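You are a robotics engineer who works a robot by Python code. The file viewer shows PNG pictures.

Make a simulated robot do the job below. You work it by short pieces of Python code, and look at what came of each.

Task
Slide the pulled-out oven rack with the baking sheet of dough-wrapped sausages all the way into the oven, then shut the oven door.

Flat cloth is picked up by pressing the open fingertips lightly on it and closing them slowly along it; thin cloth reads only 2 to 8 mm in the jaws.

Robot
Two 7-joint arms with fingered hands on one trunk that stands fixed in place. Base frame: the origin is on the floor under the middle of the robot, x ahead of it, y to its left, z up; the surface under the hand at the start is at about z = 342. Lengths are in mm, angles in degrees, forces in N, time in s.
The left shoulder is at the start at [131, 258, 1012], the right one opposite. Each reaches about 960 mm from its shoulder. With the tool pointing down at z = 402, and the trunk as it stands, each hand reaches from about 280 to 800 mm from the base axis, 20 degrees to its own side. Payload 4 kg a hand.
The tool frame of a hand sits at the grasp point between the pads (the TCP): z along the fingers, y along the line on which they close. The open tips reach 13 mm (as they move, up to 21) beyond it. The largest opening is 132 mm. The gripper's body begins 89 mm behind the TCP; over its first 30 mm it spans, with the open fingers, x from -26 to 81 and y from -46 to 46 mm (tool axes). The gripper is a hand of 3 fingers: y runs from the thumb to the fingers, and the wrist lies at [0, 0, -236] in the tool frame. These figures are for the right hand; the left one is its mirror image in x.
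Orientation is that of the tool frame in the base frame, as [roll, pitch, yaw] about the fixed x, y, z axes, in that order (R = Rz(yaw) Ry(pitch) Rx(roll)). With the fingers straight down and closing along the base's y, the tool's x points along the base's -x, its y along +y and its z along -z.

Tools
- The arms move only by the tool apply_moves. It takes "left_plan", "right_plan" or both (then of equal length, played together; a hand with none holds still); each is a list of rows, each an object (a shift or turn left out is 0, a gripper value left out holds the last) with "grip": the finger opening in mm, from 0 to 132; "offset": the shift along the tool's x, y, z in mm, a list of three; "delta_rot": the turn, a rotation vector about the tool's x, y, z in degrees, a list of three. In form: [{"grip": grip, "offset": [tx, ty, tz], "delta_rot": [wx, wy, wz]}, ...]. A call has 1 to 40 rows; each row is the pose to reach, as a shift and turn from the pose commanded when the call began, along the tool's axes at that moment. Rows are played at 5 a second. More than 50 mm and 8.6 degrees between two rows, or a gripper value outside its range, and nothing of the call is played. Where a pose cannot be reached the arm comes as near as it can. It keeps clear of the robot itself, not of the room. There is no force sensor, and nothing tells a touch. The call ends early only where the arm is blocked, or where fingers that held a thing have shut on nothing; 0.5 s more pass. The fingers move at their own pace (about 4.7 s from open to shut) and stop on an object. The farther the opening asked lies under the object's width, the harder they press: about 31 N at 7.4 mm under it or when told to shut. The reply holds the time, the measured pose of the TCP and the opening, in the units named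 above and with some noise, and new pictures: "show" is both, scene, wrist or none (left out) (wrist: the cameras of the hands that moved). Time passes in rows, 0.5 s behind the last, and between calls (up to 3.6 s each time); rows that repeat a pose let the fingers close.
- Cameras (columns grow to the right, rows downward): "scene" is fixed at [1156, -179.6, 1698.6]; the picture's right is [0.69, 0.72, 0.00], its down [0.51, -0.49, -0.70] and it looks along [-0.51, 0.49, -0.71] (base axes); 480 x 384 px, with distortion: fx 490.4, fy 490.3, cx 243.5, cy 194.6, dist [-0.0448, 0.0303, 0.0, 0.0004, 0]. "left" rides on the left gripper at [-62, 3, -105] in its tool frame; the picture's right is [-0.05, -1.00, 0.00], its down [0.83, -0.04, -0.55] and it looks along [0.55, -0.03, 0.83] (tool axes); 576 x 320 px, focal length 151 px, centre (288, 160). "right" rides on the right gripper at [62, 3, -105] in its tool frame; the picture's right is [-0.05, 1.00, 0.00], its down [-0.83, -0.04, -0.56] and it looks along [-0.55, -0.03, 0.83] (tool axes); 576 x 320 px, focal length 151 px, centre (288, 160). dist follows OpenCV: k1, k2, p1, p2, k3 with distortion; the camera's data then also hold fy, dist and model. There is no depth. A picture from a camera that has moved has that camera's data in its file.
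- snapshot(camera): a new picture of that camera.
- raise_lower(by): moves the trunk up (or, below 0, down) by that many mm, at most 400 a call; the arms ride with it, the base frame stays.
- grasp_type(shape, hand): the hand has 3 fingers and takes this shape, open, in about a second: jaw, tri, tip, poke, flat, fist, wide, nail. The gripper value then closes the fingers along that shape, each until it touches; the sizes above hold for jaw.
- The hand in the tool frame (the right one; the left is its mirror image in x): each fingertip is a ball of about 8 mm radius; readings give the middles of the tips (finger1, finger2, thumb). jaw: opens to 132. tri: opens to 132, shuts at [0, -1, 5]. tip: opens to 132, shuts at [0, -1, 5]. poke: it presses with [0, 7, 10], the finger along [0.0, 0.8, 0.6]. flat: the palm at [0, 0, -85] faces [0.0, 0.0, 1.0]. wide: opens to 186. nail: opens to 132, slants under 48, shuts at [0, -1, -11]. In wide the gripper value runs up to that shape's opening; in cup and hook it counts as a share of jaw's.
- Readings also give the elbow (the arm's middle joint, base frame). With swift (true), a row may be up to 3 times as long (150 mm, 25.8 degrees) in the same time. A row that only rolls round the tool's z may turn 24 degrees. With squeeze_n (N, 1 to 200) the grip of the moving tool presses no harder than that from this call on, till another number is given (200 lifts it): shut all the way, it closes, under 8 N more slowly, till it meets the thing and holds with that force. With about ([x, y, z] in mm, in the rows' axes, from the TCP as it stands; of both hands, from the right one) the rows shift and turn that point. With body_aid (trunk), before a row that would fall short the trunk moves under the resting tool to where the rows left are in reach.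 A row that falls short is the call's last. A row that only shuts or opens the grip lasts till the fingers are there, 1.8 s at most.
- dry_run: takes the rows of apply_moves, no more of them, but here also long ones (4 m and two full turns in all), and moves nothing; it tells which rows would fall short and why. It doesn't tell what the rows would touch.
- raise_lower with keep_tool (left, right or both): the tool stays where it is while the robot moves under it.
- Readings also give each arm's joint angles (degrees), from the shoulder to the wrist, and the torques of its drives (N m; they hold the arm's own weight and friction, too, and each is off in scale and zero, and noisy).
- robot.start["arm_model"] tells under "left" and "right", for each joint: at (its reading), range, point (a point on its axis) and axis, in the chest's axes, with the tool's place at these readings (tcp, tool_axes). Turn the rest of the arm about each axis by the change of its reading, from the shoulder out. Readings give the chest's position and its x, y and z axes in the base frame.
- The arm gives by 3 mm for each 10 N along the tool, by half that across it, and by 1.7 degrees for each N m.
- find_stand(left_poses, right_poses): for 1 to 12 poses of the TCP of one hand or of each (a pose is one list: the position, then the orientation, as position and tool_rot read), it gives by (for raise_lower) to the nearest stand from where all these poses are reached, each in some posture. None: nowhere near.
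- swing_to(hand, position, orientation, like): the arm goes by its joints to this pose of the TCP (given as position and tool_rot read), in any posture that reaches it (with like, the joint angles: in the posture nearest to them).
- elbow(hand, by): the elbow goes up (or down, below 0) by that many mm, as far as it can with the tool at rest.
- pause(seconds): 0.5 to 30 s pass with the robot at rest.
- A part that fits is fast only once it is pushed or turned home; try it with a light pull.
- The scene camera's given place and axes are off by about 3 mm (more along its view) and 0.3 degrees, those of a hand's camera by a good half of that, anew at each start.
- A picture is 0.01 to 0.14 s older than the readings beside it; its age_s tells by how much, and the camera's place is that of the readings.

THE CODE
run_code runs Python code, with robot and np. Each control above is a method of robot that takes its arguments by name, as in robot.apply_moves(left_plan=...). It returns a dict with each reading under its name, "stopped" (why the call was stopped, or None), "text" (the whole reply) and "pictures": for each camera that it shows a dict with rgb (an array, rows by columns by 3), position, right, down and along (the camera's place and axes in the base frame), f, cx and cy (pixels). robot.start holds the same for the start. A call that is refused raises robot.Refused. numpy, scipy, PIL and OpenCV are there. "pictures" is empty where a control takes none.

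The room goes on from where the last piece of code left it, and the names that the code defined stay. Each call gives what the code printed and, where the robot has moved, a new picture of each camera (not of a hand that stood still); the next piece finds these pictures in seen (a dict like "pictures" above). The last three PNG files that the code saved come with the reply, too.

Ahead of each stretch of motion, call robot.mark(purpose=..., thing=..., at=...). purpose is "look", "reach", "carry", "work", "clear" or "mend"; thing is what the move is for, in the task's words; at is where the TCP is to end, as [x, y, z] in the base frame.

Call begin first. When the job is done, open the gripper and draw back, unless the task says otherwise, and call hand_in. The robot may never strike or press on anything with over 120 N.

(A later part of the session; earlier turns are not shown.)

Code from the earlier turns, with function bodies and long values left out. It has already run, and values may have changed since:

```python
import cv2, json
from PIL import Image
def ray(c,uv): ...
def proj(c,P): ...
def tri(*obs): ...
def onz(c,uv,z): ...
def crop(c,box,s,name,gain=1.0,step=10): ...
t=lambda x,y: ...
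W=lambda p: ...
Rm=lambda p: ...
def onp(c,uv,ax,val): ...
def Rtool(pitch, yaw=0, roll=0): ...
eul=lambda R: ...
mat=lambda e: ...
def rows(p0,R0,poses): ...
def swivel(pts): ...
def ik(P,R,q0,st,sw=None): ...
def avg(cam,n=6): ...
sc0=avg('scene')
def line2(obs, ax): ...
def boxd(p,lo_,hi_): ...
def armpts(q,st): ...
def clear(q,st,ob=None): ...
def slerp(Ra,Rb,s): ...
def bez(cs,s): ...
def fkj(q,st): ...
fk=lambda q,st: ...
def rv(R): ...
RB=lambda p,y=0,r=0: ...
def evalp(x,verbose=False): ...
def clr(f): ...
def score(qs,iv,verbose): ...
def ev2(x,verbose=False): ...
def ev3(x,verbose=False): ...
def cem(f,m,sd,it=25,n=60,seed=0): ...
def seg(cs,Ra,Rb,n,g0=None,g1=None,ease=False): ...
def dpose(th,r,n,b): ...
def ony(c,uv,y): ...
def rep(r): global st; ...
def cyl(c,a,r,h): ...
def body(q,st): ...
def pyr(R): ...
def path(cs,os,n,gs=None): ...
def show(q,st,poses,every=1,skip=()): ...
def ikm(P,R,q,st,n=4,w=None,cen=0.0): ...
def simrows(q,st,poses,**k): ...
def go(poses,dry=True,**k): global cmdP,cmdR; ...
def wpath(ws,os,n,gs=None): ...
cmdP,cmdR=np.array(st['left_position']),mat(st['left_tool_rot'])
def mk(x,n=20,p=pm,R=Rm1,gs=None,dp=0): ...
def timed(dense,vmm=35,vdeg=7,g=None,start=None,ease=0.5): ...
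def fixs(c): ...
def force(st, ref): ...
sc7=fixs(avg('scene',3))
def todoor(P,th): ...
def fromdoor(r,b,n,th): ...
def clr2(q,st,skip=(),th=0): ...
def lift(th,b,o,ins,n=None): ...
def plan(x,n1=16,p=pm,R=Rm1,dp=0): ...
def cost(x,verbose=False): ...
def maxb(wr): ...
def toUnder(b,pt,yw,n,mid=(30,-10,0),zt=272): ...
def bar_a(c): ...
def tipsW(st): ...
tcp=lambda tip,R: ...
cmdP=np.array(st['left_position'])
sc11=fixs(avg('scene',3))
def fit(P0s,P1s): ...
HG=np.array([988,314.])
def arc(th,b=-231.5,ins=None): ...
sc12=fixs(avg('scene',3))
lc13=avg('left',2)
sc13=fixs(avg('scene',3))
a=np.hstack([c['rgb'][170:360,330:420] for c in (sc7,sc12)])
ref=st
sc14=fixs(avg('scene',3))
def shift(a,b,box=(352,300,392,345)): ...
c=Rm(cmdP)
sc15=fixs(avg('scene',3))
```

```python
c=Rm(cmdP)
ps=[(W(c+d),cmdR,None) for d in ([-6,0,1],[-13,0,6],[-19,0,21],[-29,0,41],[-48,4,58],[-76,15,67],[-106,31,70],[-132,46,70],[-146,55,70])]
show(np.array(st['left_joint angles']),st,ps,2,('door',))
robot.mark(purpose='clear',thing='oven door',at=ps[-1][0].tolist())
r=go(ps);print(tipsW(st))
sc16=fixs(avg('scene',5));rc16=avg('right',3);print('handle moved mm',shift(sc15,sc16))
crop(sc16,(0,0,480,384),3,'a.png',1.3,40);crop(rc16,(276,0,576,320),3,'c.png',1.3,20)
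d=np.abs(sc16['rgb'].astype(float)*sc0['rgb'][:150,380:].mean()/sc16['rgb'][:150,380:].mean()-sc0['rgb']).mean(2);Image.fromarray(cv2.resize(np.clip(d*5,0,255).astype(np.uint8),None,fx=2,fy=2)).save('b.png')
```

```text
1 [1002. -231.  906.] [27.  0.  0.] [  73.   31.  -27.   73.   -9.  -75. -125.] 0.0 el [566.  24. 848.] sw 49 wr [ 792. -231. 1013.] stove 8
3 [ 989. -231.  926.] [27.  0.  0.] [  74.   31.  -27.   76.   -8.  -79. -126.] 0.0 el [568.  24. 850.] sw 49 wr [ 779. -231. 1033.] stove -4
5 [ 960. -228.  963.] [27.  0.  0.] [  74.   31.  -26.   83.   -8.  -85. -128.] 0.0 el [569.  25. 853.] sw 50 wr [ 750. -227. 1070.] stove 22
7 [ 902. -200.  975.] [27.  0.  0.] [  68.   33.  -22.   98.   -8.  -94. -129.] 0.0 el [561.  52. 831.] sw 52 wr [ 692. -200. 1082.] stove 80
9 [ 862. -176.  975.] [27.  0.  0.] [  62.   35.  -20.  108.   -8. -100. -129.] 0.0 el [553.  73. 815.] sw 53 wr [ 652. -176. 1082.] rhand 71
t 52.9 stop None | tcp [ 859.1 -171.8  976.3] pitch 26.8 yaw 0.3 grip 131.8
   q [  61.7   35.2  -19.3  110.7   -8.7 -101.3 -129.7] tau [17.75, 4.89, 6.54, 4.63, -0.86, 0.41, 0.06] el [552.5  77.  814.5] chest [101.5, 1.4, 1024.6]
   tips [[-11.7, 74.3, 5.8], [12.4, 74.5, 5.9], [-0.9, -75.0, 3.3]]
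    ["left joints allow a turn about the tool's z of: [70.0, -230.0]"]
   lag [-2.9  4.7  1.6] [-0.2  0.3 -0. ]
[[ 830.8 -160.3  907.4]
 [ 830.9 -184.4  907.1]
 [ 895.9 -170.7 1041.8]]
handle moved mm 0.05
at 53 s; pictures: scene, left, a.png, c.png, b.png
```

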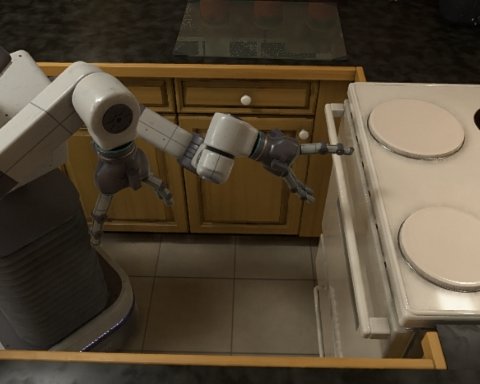

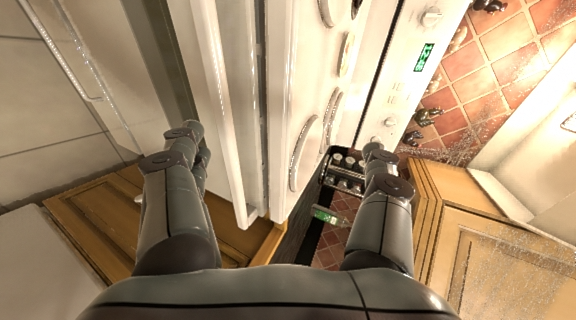

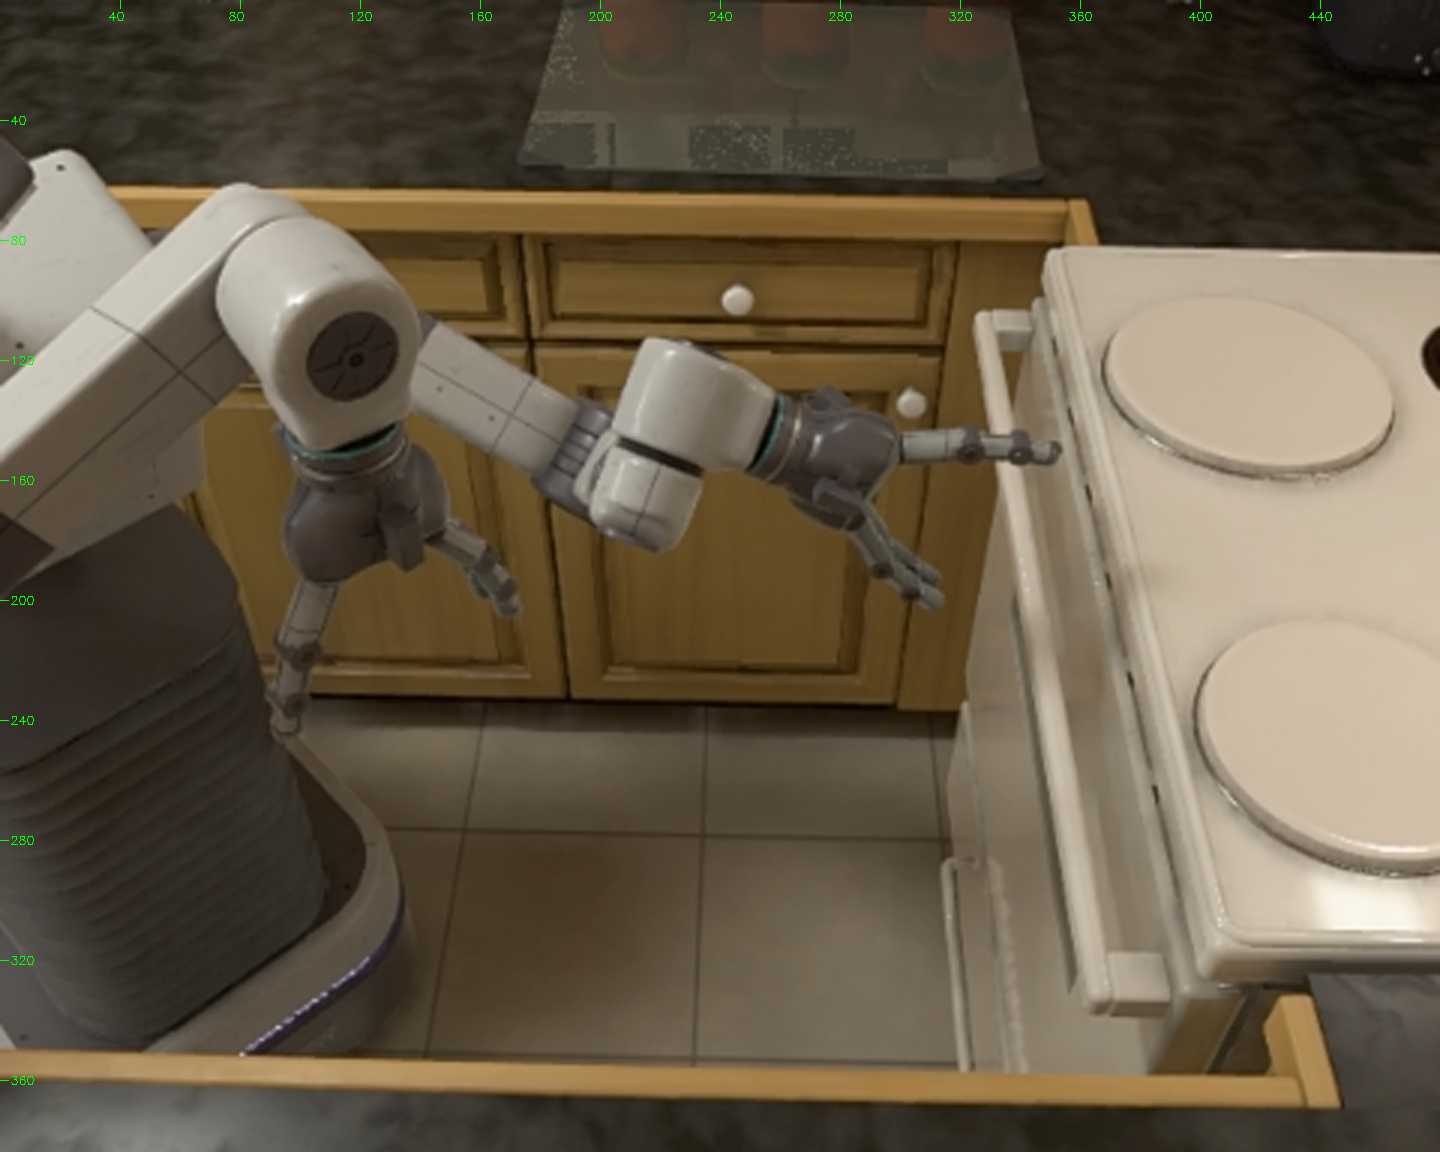

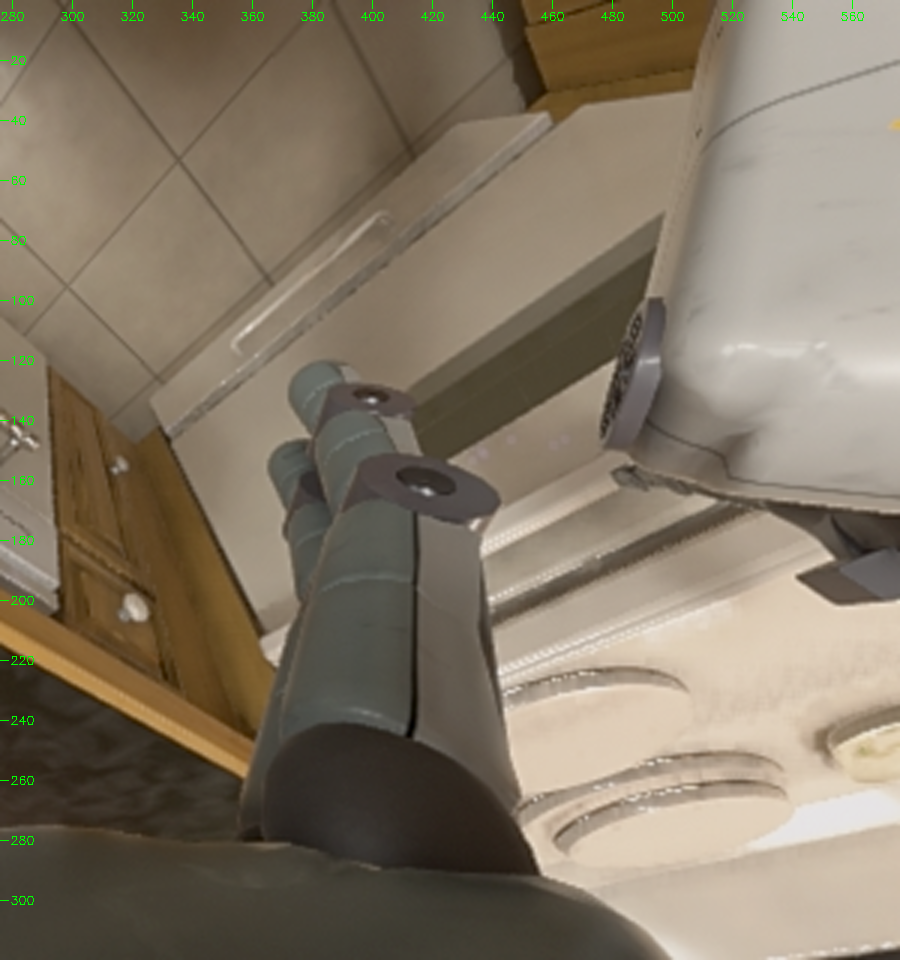

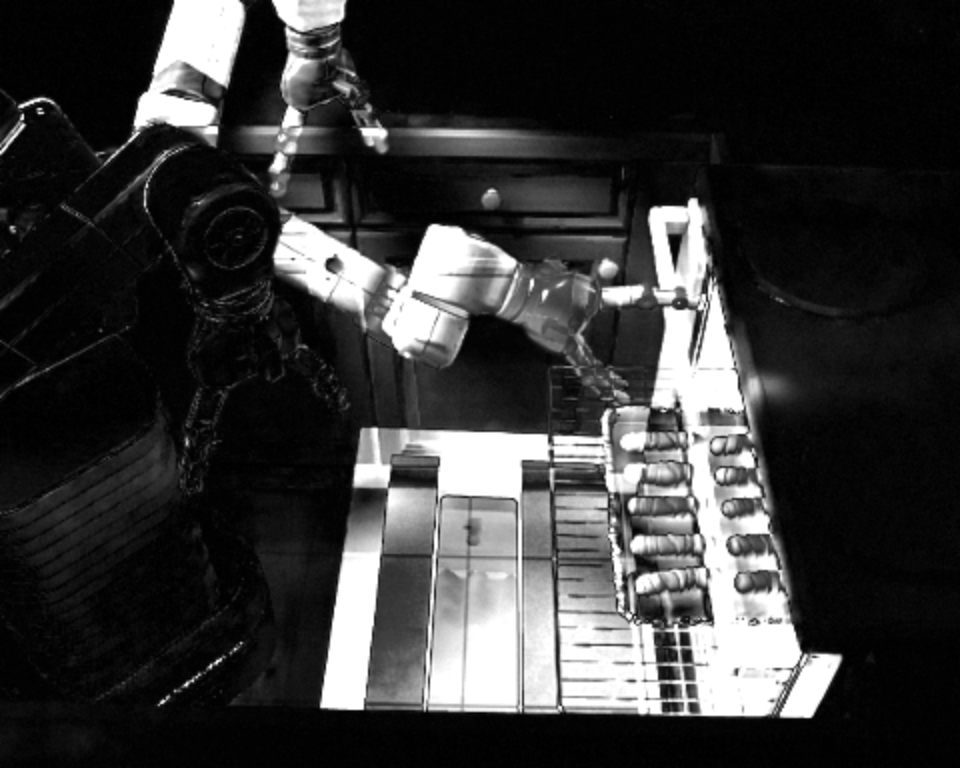

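Request:
hand_in()

```text
Handed in.
```

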